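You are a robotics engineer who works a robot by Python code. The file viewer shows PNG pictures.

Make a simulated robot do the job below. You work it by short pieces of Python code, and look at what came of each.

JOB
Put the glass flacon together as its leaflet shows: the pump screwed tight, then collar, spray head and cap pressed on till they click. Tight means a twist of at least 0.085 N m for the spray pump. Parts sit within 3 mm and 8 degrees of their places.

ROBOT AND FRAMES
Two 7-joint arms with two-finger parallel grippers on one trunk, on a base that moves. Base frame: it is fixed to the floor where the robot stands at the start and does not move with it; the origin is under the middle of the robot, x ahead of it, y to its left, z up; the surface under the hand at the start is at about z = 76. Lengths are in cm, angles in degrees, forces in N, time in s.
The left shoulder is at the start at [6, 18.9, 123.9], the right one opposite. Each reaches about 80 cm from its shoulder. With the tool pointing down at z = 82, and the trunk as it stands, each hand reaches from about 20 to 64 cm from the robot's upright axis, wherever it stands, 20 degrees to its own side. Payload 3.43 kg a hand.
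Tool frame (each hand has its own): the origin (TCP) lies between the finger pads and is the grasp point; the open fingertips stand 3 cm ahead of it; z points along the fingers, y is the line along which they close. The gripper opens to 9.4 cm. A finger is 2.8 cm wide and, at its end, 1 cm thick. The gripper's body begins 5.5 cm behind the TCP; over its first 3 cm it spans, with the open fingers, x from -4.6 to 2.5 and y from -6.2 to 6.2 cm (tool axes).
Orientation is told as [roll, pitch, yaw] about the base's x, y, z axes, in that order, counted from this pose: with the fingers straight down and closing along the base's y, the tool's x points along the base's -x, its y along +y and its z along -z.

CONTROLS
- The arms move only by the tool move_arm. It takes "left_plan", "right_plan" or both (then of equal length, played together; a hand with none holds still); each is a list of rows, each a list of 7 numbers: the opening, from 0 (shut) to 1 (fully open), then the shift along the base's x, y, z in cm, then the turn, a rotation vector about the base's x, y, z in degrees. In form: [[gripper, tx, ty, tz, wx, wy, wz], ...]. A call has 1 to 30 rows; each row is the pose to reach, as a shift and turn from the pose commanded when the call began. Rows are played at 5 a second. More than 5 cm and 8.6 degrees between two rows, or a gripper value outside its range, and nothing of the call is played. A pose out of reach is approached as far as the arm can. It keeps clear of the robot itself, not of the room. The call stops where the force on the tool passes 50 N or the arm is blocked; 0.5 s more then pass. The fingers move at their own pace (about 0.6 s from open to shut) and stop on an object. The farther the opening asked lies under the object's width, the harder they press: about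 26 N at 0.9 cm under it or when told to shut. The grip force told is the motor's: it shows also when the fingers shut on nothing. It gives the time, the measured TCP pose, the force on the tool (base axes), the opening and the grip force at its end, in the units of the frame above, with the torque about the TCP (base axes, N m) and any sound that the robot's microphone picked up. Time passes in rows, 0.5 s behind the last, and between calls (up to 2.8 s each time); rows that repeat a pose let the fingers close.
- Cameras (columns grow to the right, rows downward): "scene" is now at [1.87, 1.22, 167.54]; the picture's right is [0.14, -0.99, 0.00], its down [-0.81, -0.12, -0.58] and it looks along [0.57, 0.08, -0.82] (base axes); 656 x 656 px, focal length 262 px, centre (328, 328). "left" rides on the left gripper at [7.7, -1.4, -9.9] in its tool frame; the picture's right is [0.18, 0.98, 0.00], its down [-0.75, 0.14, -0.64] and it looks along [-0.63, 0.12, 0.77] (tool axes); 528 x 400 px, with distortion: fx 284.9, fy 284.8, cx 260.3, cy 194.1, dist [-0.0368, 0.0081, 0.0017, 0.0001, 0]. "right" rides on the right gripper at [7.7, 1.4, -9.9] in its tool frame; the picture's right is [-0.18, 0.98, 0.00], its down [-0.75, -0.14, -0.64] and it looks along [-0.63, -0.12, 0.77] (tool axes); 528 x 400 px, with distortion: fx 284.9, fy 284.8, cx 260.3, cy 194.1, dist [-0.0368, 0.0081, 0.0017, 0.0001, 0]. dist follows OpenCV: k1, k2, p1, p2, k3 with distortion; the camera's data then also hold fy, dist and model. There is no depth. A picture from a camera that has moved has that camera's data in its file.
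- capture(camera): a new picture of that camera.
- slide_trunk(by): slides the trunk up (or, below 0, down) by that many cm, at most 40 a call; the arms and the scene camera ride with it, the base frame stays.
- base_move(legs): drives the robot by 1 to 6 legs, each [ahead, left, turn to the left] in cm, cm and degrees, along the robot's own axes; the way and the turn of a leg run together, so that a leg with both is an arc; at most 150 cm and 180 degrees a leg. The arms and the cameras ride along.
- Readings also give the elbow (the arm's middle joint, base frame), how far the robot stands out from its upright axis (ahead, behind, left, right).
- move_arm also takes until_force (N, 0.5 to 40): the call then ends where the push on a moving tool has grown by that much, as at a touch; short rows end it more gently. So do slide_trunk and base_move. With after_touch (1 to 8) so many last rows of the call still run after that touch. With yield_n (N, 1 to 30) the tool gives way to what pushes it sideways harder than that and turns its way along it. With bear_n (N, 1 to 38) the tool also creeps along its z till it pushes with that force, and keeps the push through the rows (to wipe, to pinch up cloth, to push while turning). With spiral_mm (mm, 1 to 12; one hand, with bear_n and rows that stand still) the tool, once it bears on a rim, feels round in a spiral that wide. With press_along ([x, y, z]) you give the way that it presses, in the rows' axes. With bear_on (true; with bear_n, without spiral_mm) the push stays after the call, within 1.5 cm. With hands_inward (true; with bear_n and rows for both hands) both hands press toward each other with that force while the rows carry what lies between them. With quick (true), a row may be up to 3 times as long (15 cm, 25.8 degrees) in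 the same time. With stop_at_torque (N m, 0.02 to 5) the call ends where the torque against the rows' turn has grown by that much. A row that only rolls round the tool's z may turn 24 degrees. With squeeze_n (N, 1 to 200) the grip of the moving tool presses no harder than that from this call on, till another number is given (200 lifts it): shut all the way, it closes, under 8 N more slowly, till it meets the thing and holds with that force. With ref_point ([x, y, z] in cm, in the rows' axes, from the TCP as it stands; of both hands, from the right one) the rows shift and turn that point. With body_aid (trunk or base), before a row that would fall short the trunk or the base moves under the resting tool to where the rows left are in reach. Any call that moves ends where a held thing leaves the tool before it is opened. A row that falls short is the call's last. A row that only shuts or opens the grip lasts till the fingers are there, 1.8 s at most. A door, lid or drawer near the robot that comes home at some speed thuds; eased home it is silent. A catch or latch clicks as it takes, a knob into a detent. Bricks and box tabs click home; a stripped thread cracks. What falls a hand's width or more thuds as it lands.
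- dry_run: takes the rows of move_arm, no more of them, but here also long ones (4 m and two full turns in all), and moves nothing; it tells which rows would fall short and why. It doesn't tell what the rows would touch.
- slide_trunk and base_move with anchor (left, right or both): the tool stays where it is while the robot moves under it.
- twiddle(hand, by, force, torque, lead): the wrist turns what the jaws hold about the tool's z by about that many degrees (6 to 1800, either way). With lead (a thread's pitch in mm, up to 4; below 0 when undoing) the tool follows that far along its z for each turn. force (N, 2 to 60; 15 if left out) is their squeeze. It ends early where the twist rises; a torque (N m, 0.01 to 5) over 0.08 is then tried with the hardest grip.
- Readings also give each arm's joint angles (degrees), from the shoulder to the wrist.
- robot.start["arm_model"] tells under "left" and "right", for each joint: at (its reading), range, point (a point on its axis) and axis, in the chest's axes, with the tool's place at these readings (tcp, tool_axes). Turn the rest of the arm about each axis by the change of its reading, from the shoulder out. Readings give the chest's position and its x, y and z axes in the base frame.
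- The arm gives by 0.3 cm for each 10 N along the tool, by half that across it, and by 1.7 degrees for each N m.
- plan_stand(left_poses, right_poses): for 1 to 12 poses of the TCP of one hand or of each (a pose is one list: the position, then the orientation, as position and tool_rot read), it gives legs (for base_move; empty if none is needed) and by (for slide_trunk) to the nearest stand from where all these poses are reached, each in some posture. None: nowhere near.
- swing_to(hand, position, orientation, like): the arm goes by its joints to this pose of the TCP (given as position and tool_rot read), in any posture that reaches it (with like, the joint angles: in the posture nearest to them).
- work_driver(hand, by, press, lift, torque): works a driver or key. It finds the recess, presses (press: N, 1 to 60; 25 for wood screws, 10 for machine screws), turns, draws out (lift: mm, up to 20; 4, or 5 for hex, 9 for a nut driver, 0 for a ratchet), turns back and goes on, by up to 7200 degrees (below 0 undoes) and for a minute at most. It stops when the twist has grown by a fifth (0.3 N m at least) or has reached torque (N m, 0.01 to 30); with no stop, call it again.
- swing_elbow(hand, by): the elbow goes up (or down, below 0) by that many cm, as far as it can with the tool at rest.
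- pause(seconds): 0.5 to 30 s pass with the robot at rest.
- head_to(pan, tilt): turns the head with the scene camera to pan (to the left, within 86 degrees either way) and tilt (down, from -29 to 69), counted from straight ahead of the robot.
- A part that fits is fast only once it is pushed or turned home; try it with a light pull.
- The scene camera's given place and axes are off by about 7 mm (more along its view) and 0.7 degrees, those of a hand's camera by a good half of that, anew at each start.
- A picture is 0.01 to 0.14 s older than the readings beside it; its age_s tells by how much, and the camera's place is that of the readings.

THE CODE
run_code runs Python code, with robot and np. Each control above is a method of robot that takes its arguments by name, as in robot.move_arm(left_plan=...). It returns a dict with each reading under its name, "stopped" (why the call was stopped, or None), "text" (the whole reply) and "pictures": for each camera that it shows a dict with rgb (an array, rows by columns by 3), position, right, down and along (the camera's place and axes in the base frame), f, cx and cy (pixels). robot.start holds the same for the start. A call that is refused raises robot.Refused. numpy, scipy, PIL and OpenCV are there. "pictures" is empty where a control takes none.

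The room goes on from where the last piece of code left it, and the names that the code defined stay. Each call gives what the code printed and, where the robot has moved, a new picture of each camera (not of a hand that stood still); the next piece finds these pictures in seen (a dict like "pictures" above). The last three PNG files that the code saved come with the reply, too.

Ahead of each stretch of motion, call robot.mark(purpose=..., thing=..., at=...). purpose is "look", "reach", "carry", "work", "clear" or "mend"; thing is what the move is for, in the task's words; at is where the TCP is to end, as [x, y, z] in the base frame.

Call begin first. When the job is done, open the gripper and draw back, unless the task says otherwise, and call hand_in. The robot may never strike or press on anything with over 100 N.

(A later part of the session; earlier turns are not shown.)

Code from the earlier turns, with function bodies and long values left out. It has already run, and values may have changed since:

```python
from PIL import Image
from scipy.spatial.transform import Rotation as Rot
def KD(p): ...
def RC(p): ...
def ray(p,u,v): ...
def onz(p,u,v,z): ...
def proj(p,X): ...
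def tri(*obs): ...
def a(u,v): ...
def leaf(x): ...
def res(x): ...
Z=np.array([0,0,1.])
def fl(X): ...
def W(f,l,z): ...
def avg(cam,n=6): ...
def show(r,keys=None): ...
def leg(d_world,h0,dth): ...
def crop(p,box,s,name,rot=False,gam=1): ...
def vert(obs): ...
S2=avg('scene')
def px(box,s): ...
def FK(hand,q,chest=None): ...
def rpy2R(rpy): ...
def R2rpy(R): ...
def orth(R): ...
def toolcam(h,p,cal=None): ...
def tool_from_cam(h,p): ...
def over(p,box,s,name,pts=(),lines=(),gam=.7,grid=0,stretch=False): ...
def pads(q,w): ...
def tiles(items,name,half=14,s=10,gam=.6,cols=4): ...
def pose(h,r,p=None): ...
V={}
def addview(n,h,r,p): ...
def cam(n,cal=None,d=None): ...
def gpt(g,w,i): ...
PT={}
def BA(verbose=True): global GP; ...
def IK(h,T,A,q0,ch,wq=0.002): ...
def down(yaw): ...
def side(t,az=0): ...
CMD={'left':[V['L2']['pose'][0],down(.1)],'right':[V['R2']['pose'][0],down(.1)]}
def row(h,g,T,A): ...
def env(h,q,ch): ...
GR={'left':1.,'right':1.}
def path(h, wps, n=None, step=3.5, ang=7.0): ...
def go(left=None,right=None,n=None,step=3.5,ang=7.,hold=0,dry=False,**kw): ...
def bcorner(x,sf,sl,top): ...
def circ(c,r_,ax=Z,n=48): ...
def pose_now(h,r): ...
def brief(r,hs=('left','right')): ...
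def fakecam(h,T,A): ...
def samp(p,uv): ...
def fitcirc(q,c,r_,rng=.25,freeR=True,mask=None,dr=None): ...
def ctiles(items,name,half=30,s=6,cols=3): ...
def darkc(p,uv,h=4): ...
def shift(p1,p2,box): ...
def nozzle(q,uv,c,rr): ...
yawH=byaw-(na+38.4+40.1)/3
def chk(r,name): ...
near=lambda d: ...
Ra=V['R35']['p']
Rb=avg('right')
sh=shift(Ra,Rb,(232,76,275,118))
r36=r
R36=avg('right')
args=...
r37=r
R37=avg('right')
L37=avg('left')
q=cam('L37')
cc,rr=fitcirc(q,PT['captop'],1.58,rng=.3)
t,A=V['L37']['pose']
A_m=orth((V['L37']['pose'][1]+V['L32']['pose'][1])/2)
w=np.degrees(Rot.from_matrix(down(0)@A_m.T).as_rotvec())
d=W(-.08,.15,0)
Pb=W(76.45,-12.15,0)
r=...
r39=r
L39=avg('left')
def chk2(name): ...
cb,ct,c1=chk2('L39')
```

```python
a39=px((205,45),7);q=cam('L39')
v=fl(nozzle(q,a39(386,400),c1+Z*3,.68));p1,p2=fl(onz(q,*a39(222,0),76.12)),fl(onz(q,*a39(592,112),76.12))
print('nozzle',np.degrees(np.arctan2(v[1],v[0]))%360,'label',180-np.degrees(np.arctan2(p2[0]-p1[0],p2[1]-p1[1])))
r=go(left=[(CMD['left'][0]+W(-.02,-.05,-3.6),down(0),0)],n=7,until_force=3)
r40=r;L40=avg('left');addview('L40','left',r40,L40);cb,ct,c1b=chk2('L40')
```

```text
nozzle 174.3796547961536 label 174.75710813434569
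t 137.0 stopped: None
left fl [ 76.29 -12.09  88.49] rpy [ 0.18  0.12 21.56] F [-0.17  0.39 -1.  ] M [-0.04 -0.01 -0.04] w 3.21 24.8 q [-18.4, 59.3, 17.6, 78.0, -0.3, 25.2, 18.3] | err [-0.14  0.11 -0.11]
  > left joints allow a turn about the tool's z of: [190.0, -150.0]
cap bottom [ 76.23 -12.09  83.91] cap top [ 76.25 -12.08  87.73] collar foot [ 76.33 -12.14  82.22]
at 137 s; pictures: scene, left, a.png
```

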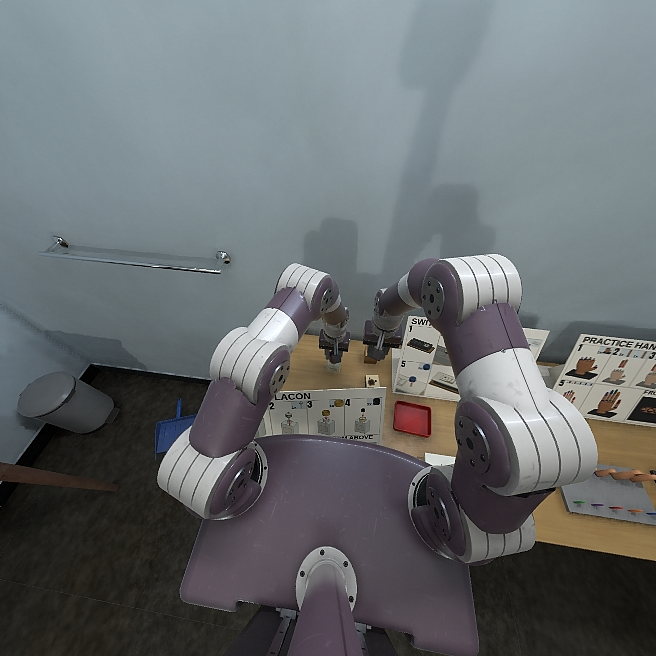

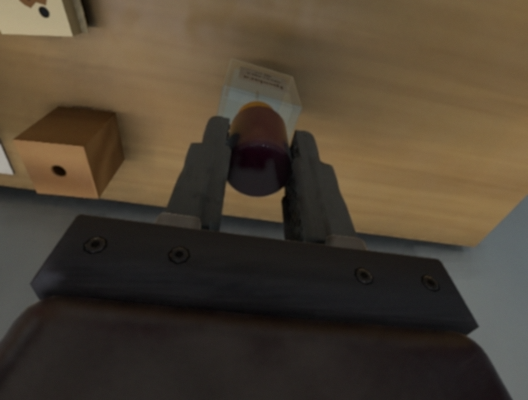

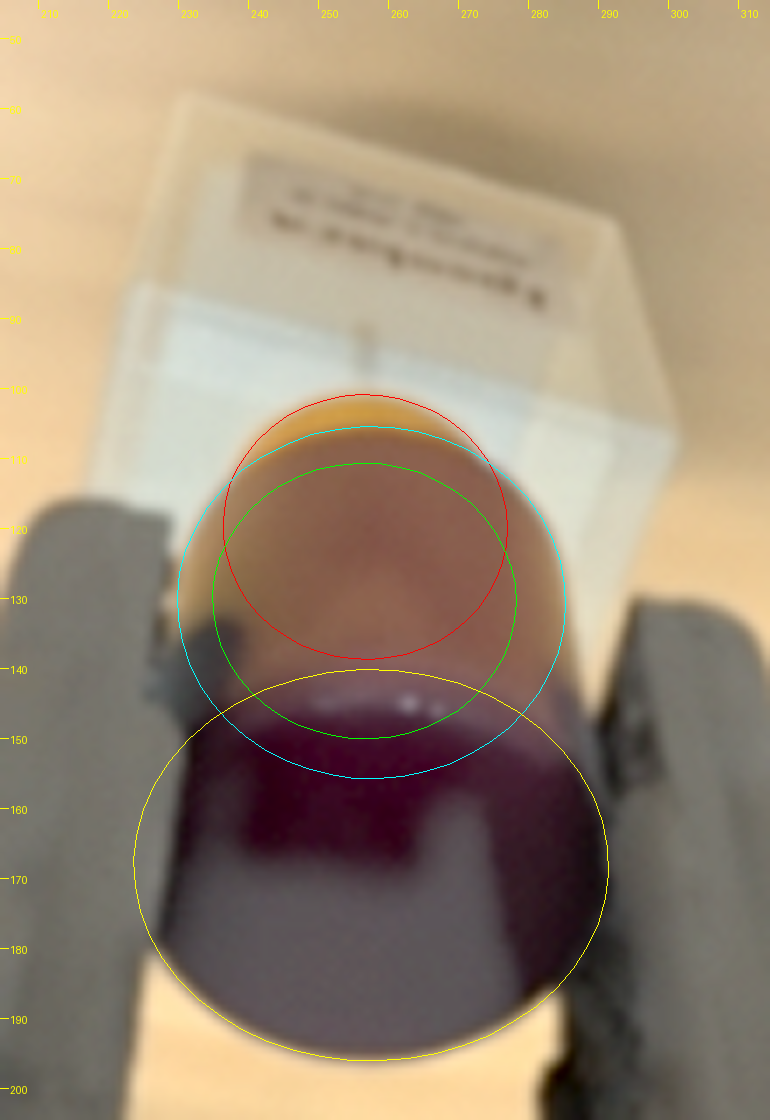

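```python
d=W(.04,-.05,0)
rows=[[0,*map(float,d-Z*z),0,0,0] for z in np.r_[.03,.1,.2,.32,np.arange(.46,2.0,.15)]]
r=robot.move_arm(left_plan=rows,until_force=3);brief(r,['left'])
r41=r;L41=avg('left');addview('L41','left',r41,L41);_=chk2('L41')
```

```text
t 138.4 stopped: stopped in row 4 (left hand): the force on the tool changed by as much as was asked; the commanded pose now lies on the row's line, as far along as the tool got
left fl [ 76.35 -12.24  88.44] rpy [ 0.17  0.12 21.57] F [-0.26  0.43 -0.1 ] M [0.01 0.04 0.01] w 3.21 25.3 q [-18.5, 59.7, 17.5, 77.6, -0.4, 25.3, 18.5] | err [-0.08 -0.04 -0.16]
  > left joints allow a turn about the tool's z of: [190.0, -150.0]
  > stopped in row 4 (left hand): the force on the tool changed by as much as was asked; the commanded pose now lies on the row's line, as far along as the tool got
cap bottom [ 76.29 -12.24  83.86] cap top [ 76.31 -12.23  87.68] collar foot [ 76.38 -12.15  82.22]
at 138 s; pictures: scene, a.png
```

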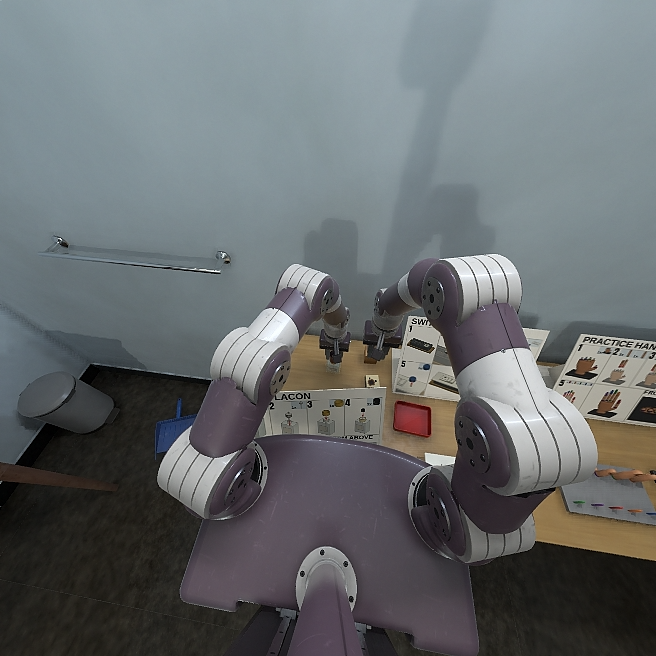

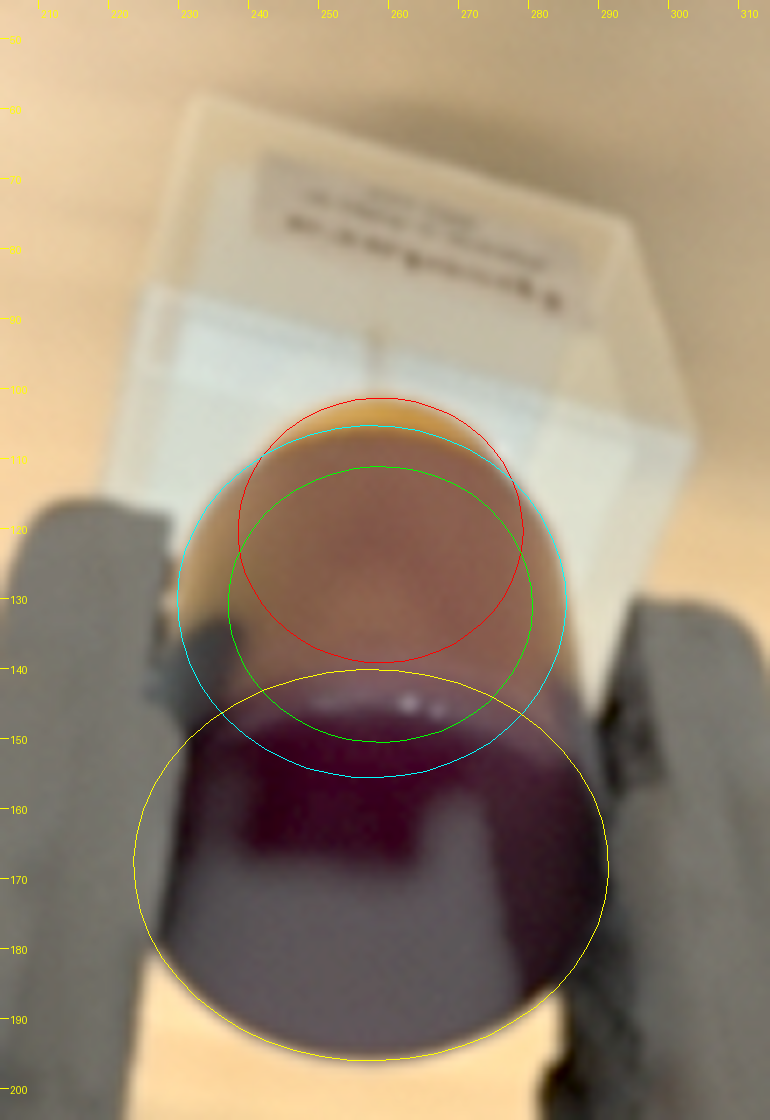

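```python
d=W(.07,.07,0)
rows=[[0,*map(float,d-Z*z),0,0,0] for z in np.r_[0,.02,.08,.17,.3,np.arange(.44,2.0,.15)]]
r=robot.move_arm(left_plan=rows,until_force=4);brief(r,['left'])
r42=r;L42=avg('left');addview('L42','left',r42,L42);_=chk2('L42')
```

```text
t 141.9 stopped: stopped in row 15 (left hand): the force on the tool changed by as much as was asked; the commanded pose now lies on the row's line, as far along as the tool got
left fl [ 76.45 -12.26  87.02] rpy [ 0.2   0.16 21.62] F [-0.21  0.84  0.2 ] M [ 0.04 -0.01  0.  ] w 3.21 25.2 q [-18.6, 61.9, 17.6, 75.8, -0.4, 24.8, 18.6] | err [ 0.02 -0.06 -1.58]
  > left joints allow a turn about the tool's z of: [190.0, -150.0]
  > stopped in row 15 (left hand): the force on the tool changed by as much as was asked; the commanded pose now lies on the row's line, as far along as the tool got
cap bottom [ 76.4  -12.25  82.44] cap top [ 76.41 -12.25  86.26] collar foot [ 76.12 -12.24  82.22]
at 142 s; pictures: scene, left, a.png
```

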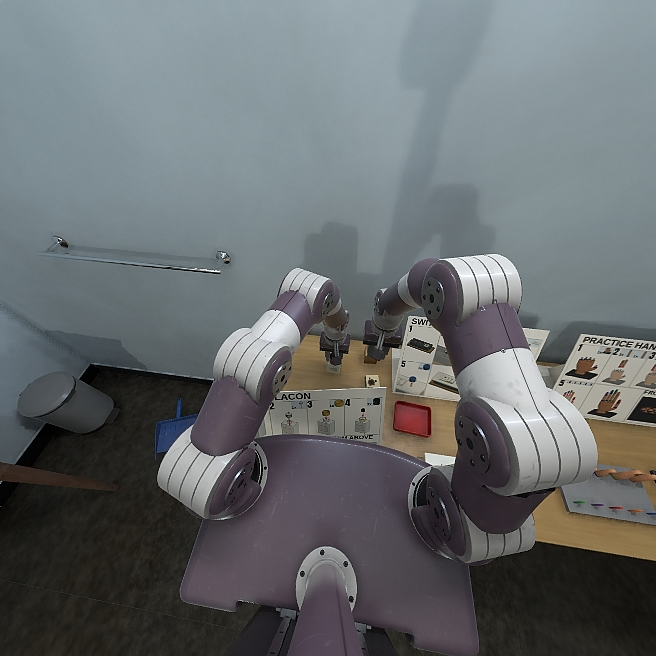

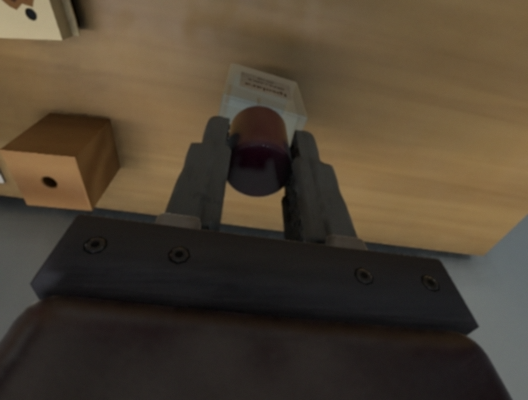

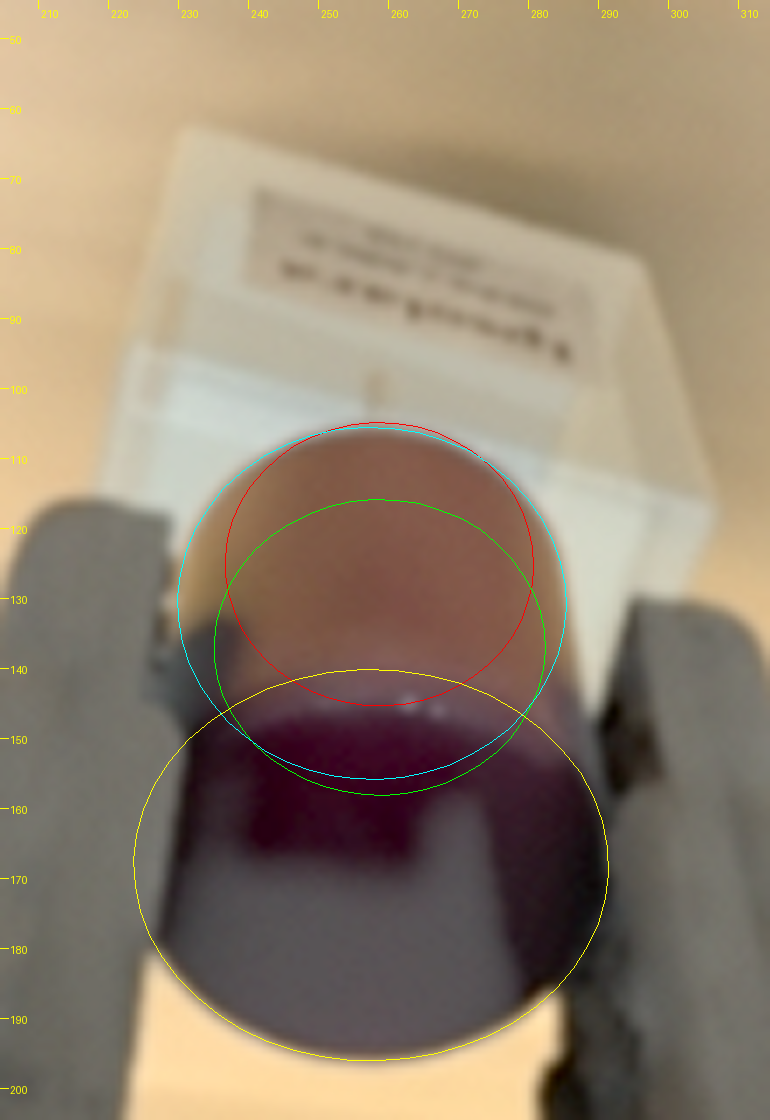

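```python
robot.mark(purpose='work',thing='cap',at=list(map(float,W(76.45,-12.2,86.8))))
rows=[[0,0,0,-float(z),0,0,0] for z in np.arange(.1,1.15,.1)]
r=robot.move_arm(left_plan=rows,until_force=18);brief(r,['left'])
r43=r;L43=avg('left');addview('L43','left',r43,L43);_=chk2('L43');print(shift(L42,L43,(236,68,292,100)))
```

```text
t 144.0 stopped: stopped in row 8 (left hand): the force on the tool changed by as much as was asked; the commanded pose now lies on the row's line, as far along as the tool got
left fl [ 76.51 -12.24  86.99] rpy [ 0.19  0.28 21.61] F [-1.62 -0.    2.6 ] M [ 0.04  0.06 -0.02] w 3.21 25.2 q [-18.4, 62.4, 17.4, 75.3, -0.3, 25.1, 18.4] | err [ 0.08 -0.04 -1.61]
  > left joints allow a turn about the tool's z of: [190.0, -150.0]
  > heard: snap
  > stopped in row 8 (left hand): the force on the tool changed by as much as was asked; the commanded pose now lies on the row's line, as far along as the tool got
cap bottom [ 76.45 -12.23  82.41] cap top [ 76.47 -12.23  86.23] collar foot [ 76.15 -12.2   82.22]
[-0.93  0.21  0.98]
at 144 s; pictures: scene, a.png
```

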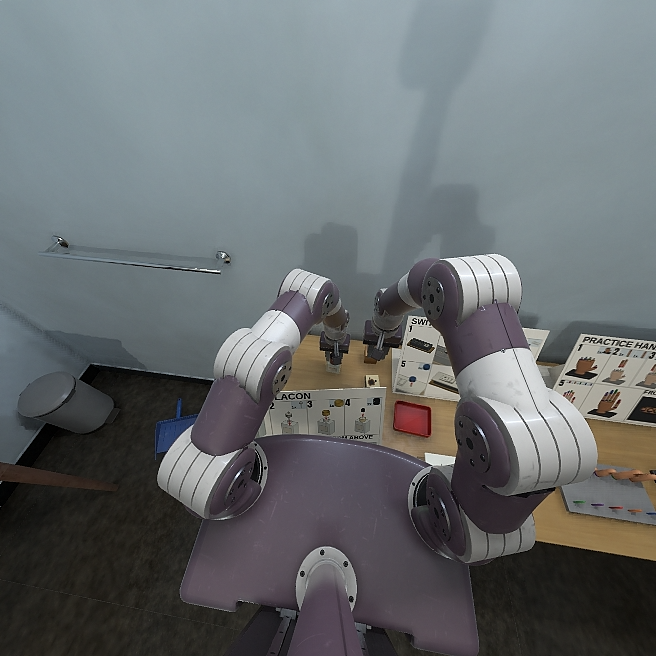

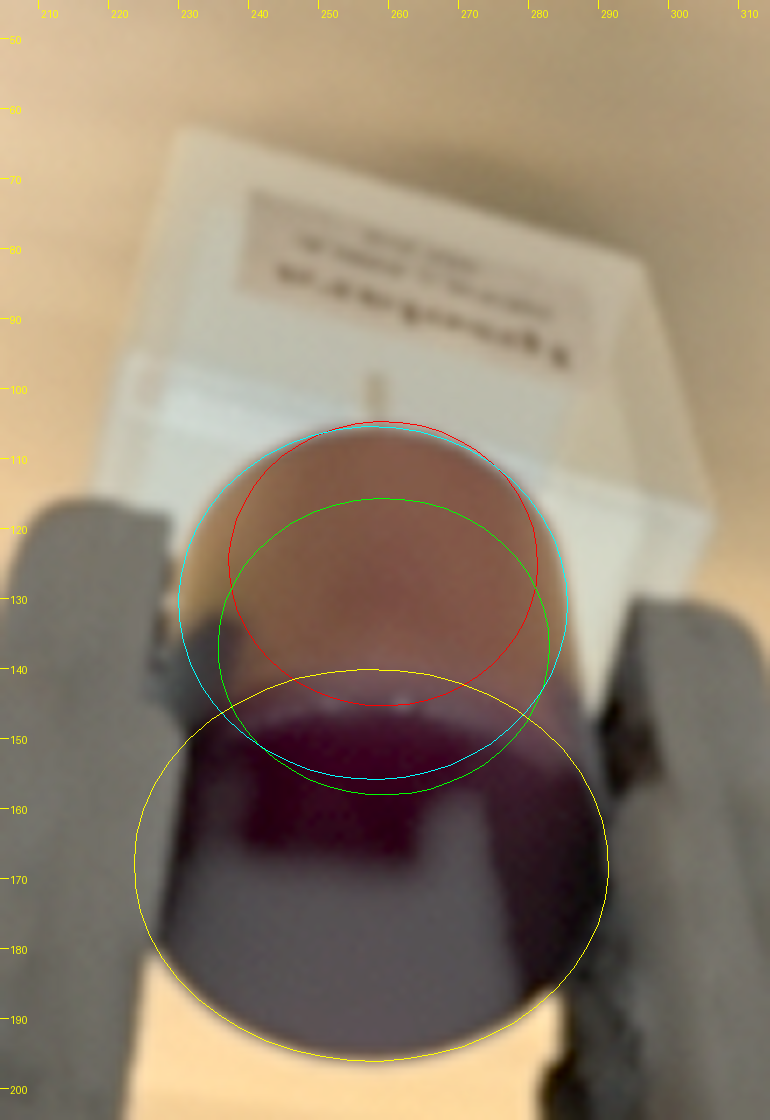

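```python
r=robot.move_arm(left_plan=[[0,0,0,z,0,0,0] for z in (.25,.5)]);brief(r,['left'])
Lb=avg('left');sh=shift(L43,Lb,(236,68,292,100));print('label',sh,'block',shift(L43,Lb,(24,140,100,200)))
r=robot.move_arm(left_plan=[[0,0,0,z,0,0,0] for z in (-.2,-.38,-.48)]);brief(r,['left'])
assert np.linalg.norm(sh[:2])<1.0
robot.mark(purpose='clear',thing='cap',at=list(map(float,W(73,2,103))))
r=robot.move_arm(left_plan=[[.38,0,0,0.02,0,0,0],[.55,0,0,0.04,0,0,0]]);GR['left']=.55
r44=r;L44=avg('left');addview('L44','left',r44,L44);t=V['L44']['pose'][0];CMD['left'][0]=t.copy()
args=dict(left=[(t+Z*6,down(0),.62),(W(73.5,3,104),down(0),1.)],right=[(W(71,-27,108),down(0),1.)],step=2.8)
go(dry=True,**args);r=go(**args)
r45=r;L45=avg('left');R45=avg('right');S45=avg('scene');addview('L45','left',r45,L45);addview('R45','right',r45,R45)
items=[];ob=[]
for v in ('L44','L45','R45'):
    q=cam(v);c,rr=fitcirc(q,Pb+Z*86.15,1.58,rng=.3);ob.append((q,*proj(q,c)[0]));items.append((q,[(Pb+Z*82.2,.02),(c,rr)]))
print('cap top',fl(tri(*ob)[0]))
ctiles(items,'a.png',half=70,s=3,cols=3)
ims=[Image.fromarray(p['rgb']).crop((215,310,455,450)).resize((960,560),Image.BICUBIC) for p in (S2,S45)]
Image.fromarray(np.vstack([np.array(i) for i in ims])).save('b.png')
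```

```text
t 144.7 stopped: None
left fl [ 76.53 -12.15  87.34] rpy [ 0.18  0.1  21.58] F [-0.56 -0.86 -2.2 ] M [ 0.03 -0.03  0.01] w 3.21 25.3 q [-18.4, 61.2, 17.8, 76.3, -0.4, 24.8, 18.4] | err [ 0.1   0.05 -1.26]
  > left joints allow a turn about the tool's z of: [190.0, -150.0]
label [-0.24  0.18  0.99] block [ 2.81 -3.27  1.  ]
t 145.8 stopped: None
left fl [ 76.44 -12.1   86.95] rpy [ 0.23  0.1  21.6 ] F [ 0.65 -0.26 -1.2 ] M [ 0.02 -0.01  0.03] w 3.21 25.0 q [-18.4, 61.9, 17.8, 75.9, -0.4, 24.5, 18.4] | err [ 0.01  0.1  -1.65]
  > left joints allow a turn about the tool's z of: [190.0, -150.0]
every row is in reach
t 149.3 stopped: None
left fl [ 73.65   3.19 104.17] rpy [-0.17  0.13 21.72] F [ 0.46 -0.18  0.4 ] M [ 0.   -0.02 -0.03] w 9.42 0.1 q [1.9, 29.9, 18.0, 99.3, 0.3, 32.8, -2.4] | err [0.15 0.19 0.17]
right fl [ 71.29 -27.01 107.91] rpy [ 0.12  0.35 21.79] F [-0.28 -0.43 -0.4 ] M [-0.   -0.03  0.01] w 9.36 0.0 q [-13.3, 13.3, 36.5, 90.0, 0.3, 40.5, 13.2] | err [ 0.29 -0.01 -0.09]
  > left joints allow a turn about the tool's z of: [170.0, -170.0]
  > right joints allow a turn about the tool's z of: [150.0, -180.0]
cap top [ 76.41 -12.08  86.13]
at 149 s; pictures: scene, right, left, a.png, b.png
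```

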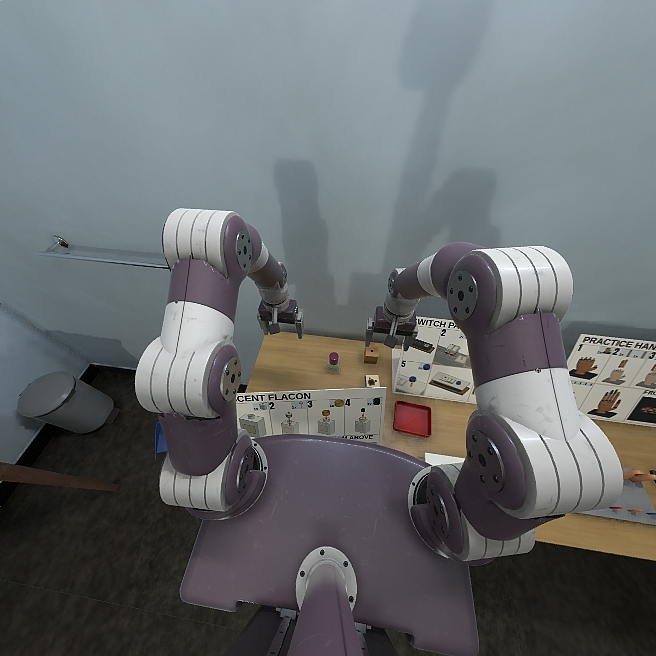

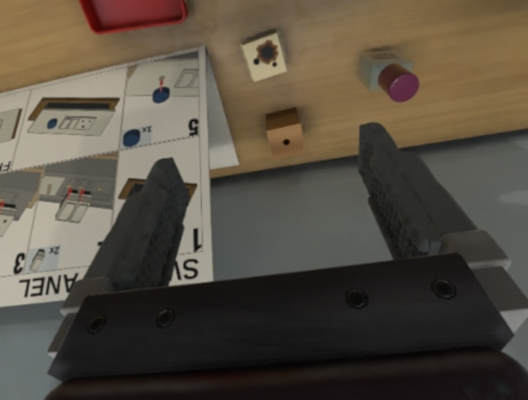

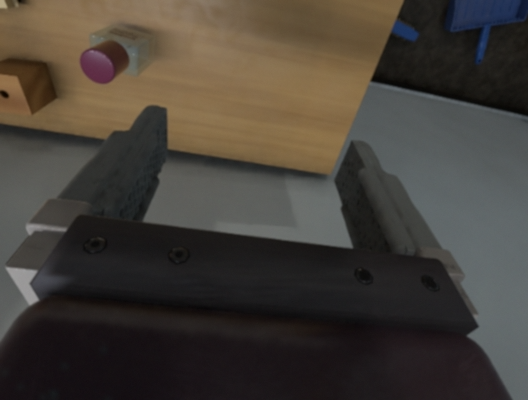

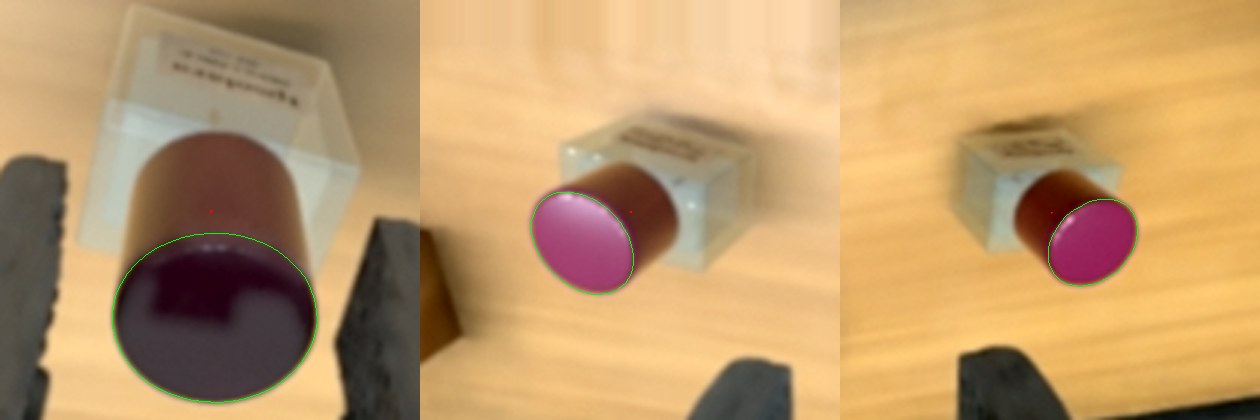

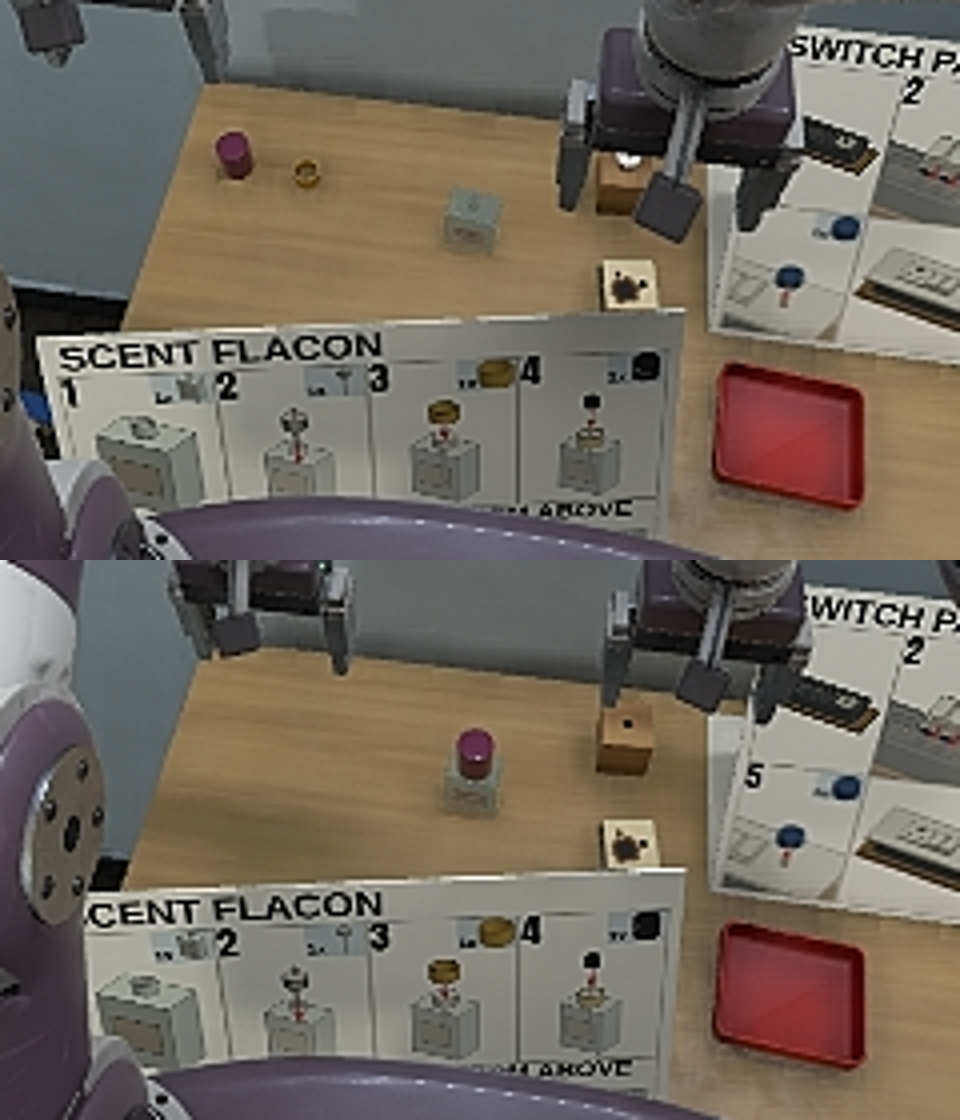

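Request:
hand_in()

```text
Handed in.
```

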